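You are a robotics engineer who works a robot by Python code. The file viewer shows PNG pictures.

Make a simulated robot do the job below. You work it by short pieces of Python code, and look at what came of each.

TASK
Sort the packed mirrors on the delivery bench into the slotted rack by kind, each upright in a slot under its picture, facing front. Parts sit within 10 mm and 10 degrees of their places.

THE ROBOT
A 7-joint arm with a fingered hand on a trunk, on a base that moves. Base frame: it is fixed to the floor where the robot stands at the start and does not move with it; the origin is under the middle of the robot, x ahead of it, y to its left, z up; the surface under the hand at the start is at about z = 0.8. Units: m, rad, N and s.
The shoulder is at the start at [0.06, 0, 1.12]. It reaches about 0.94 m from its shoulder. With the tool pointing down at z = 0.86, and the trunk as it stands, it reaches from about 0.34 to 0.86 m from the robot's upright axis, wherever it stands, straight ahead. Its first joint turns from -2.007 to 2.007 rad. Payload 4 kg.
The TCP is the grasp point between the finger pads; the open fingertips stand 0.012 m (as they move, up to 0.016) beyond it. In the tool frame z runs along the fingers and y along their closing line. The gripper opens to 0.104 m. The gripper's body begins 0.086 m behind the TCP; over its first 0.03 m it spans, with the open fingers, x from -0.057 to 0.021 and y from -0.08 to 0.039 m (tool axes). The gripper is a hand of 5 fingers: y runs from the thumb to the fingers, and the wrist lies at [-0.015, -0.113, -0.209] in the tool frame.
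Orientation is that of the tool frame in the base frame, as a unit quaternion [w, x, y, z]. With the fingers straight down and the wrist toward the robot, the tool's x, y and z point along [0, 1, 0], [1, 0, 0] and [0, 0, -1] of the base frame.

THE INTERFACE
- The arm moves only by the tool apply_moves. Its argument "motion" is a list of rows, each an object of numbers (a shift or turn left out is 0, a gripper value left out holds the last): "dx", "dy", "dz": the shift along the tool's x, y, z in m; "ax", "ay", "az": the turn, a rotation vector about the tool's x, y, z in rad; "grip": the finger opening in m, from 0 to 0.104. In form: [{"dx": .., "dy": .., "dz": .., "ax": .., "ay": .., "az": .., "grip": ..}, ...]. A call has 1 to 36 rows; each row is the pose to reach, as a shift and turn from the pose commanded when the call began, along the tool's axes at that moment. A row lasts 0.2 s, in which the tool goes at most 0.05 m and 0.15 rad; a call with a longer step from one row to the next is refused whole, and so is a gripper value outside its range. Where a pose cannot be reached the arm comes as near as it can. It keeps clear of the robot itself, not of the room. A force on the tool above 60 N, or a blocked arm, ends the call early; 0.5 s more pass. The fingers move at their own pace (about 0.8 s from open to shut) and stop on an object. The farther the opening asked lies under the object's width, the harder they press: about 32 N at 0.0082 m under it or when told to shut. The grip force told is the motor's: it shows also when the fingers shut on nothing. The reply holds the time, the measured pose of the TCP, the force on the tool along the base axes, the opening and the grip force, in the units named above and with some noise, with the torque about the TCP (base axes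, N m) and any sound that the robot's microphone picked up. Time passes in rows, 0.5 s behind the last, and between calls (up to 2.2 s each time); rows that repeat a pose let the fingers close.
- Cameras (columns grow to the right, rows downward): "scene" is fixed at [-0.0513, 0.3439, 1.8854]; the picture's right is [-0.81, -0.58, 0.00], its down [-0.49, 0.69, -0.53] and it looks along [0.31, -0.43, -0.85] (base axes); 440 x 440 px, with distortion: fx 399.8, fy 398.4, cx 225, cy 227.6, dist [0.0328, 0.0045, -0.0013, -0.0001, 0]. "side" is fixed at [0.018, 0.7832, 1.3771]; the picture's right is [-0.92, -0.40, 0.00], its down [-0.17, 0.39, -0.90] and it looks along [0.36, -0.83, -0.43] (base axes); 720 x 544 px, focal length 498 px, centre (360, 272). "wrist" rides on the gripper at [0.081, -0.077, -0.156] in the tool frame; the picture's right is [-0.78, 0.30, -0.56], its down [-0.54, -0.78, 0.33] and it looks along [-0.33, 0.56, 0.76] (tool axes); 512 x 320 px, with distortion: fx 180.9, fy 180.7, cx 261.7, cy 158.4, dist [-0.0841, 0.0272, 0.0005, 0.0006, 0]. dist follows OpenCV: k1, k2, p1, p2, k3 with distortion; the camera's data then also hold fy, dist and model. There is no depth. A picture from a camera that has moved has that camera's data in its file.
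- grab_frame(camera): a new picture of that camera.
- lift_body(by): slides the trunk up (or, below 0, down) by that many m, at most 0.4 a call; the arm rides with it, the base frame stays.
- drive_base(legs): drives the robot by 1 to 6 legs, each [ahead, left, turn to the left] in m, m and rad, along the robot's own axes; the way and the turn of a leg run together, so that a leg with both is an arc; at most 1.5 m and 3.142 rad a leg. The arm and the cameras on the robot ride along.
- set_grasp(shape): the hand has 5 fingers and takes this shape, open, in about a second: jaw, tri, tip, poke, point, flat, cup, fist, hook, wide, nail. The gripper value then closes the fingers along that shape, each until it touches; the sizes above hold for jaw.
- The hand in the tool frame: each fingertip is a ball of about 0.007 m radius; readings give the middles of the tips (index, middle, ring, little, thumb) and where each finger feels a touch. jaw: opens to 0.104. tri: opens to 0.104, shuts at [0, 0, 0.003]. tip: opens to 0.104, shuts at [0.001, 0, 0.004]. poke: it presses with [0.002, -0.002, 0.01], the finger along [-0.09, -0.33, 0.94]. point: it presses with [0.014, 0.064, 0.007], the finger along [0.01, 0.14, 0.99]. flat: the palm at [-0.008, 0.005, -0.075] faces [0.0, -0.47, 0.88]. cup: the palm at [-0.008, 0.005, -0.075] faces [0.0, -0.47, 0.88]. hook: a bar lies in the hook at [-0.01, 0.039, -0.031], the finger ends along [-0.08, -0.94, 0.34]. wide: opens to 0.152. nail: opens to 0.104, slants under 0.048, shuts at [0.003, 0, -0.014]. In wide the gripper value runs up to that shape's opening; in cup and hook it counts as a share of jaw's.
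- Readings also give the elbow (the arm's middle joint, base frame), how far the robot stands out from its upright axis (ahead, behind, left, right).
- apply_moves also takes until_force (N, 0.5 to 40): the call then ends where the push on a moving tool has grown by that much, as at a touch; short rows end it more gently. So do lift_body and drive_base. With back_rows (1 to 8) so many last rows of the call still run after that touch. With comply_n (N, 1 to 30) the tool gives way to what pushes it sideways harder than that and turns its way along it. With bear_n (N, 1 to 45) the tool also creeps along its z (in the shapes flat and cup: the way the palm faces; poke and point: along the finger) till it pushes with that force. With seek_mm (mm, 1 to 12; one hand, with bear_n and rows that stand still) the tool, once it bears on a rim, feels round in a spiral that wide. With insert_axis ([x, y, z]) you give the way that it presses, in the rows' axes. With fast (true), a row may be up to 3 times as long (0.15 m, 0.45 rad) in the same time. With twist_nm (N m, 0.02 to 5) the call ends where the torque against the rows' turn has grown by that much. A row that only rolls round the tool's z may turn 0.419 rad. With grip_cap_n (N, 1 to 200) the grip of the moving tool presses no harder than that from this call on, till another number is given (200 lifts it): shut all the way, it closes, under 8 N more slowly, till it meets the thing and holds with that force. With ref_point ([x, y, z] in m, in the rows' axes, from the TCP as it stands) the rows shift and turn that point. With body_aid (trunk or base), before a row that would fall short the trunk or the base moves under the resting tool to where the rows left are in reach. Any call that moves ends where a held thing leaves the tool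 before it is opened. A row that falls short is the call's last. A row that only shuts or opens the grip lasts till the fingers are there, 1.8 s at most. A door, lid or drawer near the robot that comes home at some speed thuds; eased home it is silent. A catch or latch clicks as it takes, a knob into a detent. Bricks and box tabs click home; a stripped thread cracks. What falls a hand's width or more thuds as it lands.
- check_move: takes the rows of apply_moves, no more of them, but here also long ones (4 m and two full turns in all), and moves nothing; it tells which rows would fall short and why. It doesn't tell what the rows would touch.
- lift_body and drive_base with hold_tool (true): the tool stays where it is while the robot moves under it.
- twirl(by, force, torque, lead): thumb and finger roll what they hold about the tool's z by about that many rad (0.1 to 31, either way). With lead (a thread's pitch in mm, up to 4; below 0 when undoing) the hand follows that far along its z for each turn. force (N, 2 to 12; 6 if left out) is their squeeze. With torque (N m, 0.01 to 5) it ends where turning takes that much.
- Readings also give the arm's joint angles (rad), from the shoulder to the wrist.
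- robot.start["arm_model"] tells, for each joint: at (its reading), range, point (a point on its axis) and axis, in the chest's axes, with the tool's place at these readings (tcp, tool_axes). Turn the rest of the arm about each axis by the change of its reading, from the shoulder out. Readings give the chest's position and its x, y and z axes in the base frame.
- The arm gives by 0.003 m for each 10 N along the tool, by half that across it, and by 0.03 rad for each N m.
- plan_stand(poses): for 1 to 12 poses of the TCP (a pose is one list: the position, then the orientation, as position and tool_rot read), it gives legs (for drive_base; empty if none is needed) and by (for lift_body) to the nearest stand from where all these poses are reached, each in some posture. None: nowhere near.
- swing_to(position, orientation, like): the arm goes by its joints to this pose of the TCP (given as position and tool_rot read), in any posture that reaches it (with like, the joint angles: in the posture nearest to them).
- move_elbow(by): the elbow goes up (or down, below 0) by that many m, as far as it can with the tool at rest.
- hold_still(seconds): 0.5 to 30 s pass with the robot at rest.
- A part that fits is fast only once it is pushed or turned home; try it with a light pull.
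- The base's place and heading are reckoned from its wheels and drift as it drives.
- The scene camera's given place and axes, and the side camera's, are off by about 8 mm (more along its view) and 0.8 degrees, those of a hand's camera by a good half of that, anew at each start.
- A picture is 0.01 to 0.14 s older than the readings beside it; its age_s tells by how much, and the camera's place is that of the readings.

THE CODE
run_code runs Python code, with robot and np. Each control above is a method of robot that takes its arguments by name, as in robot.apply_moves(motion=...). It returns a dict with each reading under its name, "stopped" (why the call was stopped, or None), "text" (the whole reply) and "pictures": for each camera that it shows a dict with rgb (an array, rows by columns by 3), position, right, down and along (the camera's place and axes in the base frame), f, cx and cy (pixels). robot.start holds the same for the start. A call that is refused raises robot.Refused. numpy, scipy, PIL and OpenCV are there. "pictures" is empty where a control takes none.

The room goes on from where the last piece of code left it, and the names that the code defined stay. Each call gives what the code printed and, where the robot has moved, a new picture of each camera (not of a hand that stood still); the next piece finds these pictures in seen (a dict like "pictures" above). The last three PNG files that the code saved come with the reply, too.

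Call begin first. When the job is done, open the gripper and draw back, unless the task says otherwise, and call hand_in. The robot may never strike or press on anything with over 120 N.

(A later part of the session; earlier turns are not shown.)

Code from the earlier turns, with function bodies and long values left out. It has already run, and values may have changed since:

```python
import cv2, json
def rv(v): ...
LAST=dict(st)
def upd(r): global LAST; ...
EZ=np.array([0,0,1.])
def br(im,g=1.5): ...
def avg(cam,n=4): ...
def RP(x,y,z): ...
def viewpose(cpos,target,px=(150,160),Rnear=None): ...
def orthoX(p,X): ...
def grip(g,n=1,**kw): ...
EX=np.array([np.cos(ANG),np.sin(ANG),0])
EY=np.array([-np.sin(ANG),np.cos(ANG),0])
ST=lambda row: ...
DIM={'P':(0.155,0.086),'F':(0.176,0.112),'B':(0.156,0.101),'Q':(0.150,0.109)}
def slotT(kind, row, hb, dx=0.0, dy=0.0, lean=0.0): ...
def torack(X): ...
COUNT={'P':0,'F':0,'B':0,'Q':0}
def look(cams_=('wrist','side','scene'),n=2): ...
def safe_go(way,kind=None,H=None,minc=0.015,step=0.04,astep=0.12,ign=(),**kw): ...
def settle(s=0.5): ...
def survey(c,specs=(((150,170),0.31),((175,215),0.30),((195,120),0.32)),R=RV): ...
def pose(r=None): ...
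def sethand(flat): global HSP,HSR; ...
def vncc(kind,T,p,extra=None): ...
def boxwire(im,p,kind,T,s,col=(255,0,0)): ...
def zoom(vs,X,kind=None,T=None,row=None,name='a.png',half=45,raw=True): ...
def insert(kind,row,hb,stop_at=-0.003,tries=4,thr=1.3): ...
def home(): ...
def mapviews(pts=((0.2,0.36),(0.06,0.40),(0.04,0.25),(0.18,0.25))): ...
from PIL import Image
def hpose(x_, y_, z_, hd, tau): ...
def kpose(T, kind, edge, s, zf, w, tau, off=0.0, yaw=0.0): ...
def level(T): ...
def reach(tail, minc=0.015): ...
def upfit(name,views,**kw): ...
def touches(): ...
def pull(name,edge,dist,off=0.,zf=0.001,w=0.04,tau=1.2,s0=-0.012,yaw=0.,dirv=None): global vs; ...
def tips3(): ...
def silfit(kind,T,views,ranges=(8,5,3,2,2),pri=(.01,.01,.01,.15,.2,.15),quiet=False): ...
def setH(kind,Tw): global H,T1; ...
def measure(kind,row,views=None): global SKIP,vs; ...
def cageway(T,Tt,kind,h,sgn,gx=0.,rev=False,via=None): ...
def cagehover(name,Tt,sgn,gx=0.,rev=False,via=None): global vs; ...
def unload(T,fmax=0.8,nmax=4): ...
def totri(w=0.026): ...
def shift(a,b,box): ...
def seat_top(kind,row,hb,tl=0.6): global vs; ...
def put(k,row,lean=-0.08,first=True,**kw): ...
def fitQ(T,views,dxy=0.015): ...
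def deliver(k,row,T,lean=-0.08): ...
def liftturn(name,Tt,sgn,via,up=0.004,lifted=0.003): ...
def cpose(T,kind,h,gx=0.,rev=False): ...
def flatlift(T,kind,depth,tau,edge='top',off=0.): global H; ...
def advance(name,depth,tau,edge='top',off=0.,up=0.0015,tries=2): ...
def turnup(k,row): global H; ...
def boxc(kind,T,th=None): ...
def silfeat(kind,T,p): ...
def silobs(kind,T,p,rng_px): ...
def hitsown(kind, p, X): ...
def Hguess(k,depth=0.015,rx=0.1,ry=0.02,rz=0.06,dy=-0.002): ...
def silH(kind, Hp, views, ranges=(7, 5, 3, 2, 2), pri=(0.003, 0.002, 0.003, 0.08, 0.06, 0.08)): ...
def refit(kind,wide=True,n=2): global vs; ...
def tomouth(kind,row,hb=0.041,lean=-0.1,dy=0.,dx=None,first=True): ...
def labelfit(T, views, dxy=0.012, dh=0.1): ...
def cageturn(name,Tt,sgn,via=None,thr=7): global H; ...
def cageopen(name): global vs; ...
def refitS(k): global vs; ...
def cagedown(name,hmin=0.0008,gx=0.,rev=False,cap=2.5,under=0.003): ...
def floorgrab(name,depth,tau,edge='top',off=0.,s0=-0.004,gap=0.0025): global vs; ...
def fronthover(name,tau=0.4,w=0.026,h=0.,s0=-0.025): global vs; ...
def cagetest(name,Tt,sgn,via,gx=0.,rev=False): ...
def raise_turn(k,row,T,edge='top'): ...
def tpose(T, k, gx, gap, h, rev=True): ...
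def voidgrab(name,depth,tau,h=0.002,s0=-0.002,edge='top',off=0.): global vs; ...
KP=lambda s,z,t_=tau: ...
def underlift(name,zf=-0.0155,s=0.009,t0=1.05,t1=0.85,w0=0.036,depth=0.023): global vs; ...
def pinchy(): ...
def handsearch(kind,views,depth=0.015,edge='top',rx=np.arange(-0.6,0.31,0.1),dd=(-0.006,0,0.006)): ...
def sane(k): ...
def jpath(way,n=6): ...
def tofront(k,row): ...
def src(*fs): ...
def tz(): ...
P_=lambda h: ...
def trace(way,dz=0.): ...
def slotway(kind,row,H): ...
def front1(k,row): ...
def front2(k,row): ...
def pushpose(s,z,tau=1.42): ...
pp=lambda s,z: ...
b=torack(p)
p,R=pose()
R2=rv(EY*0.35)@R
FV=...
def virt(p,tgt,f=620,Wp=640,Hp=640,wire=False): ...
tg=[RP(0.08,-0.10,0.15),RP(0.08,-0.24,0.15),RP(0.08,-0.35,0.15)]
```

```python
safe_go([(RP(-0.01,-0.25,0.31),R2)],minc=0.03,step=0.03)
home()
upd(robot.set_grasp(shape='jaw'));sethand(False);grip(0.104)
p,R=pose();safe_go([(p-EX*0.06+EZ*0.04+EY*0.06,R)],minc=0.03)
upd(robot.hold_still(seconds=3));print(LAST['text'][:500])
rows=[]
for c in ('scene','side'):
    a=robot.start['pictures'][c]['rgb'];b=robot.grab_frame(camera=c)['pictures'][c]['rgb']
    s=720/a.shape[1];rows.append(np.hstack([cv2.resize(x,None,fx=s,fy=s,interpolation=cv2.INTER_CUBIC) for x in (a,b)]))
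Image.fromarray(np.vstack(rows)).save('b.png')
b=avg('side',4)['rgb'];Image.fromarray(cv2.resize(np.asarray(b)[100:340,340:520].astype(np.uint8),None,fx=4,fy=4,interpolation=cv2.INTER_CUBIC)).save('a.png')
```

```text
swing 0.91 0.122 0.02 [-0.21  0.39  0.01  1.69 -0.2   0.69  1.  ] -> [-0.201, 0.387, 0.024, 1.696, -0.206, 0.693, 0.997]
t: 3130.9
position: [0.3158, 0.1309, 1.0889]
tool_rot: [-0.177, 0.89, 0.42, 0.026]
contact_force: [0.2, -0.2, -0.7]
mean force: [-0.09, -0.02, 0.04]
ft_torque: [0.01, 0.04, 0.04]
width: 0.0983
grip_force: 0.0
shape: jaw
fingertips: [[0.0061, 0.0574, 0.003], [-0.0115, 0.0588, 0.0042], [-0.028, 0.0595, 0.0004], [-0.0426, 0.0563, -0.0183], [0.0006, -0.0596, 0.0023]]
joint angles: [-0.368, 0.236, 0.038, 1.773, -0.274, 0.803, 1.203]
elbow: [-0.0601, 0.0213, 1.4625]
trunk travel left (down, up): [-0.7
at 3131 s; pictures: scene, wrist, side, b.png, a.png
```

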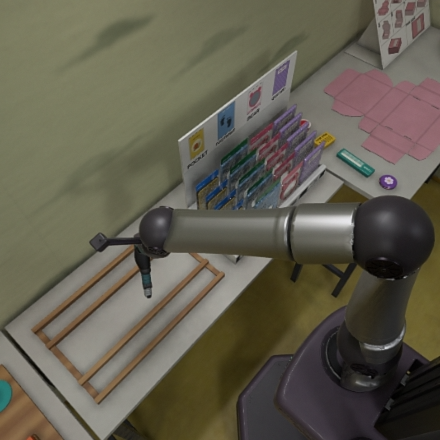

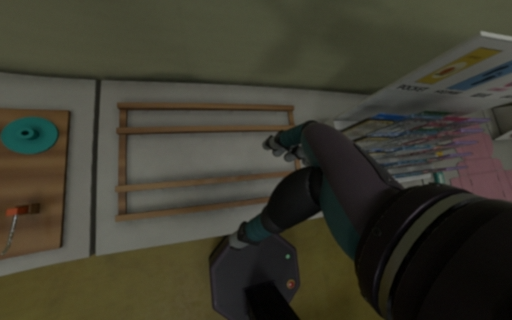

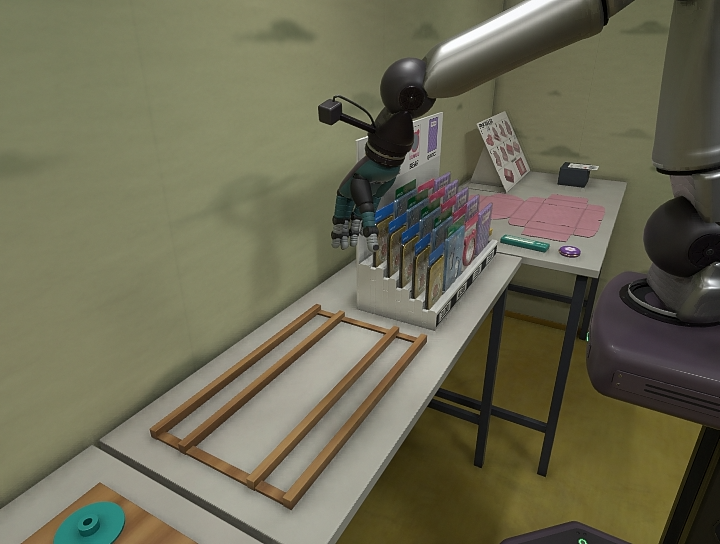

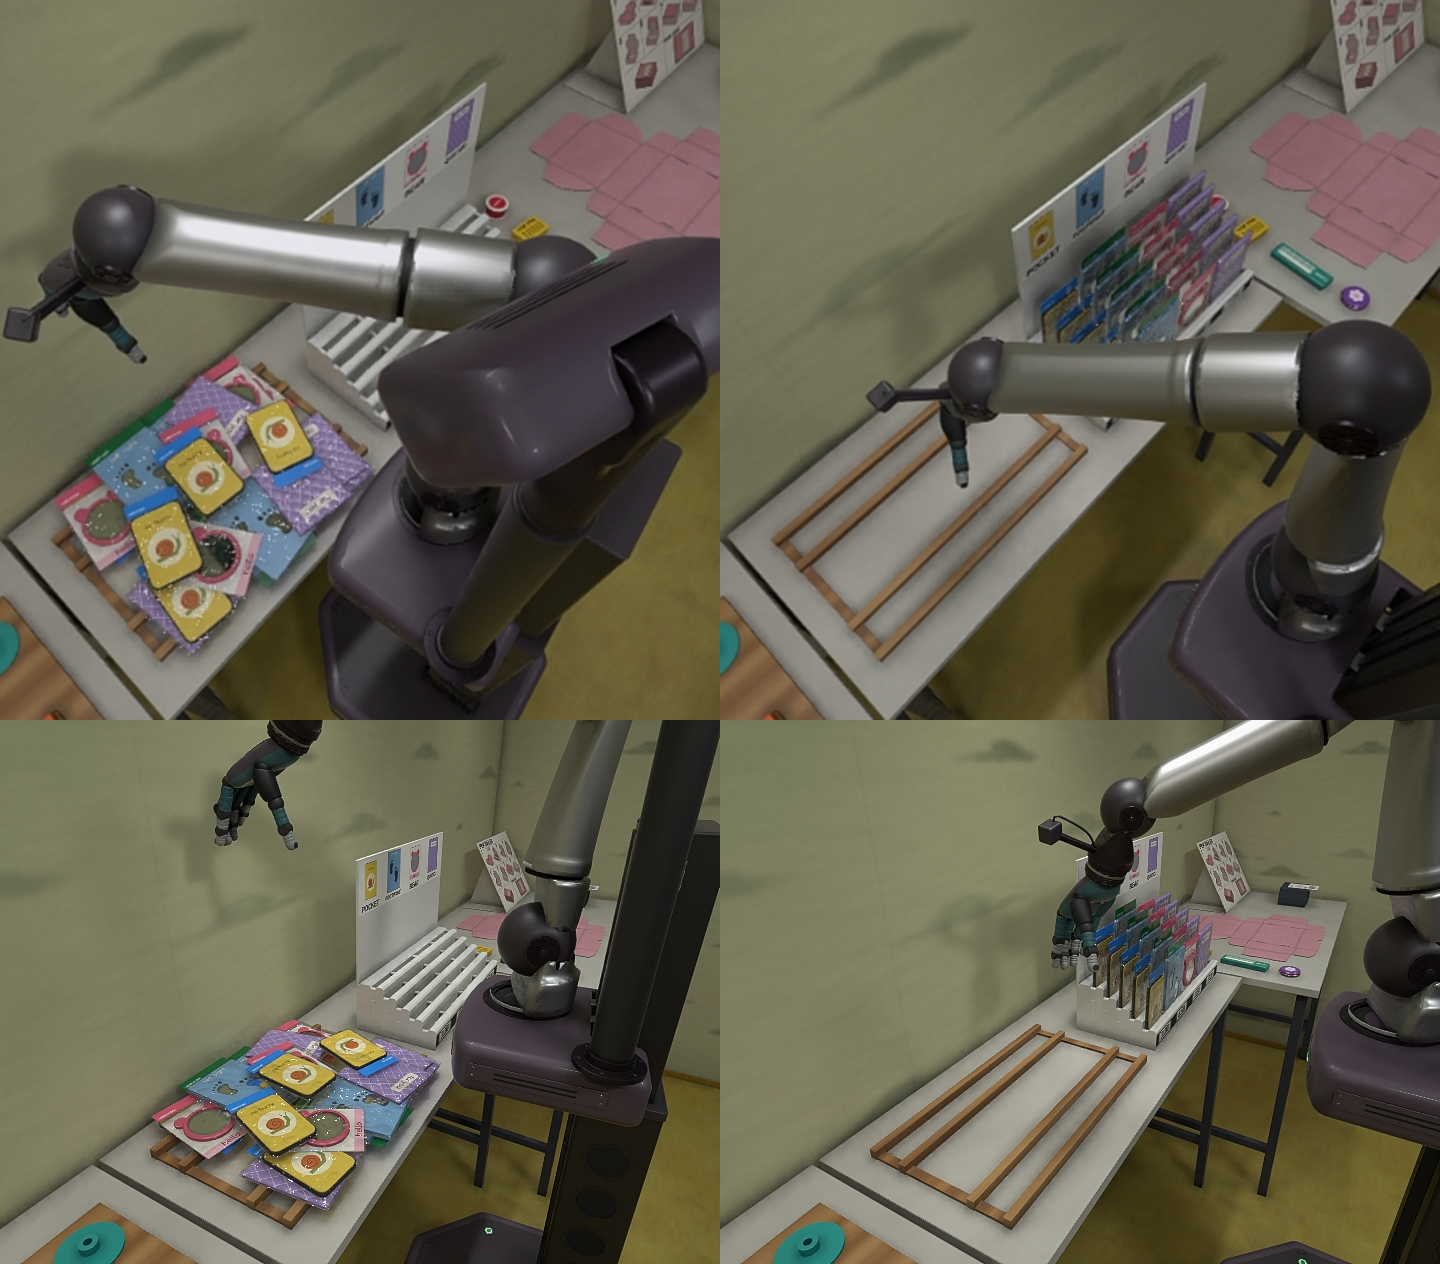

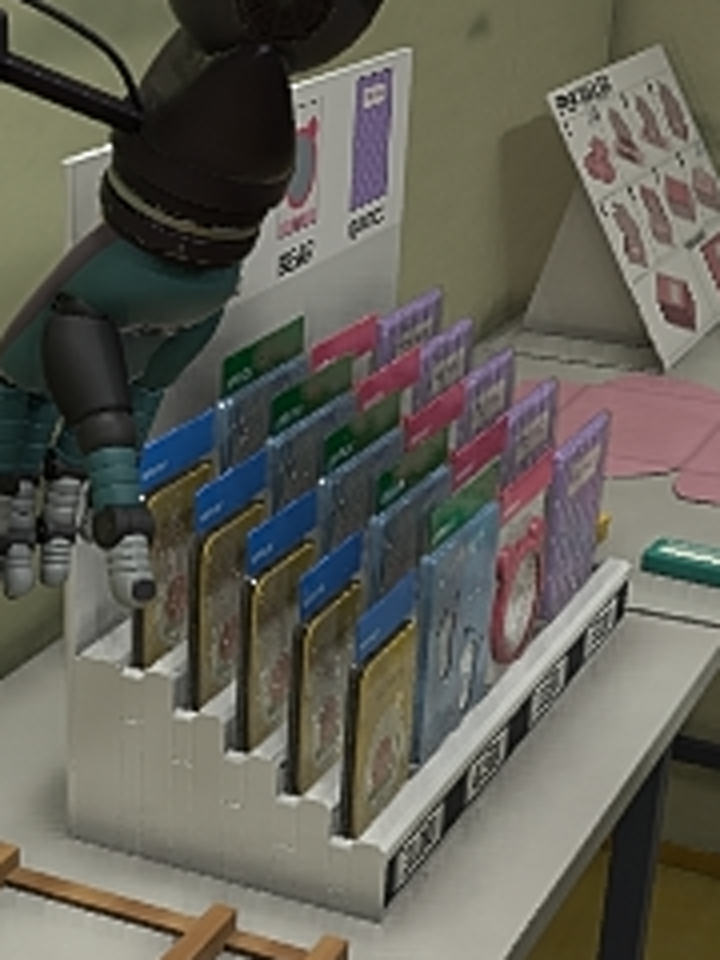

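Request:
hand_in()

```text
Handed in.
```

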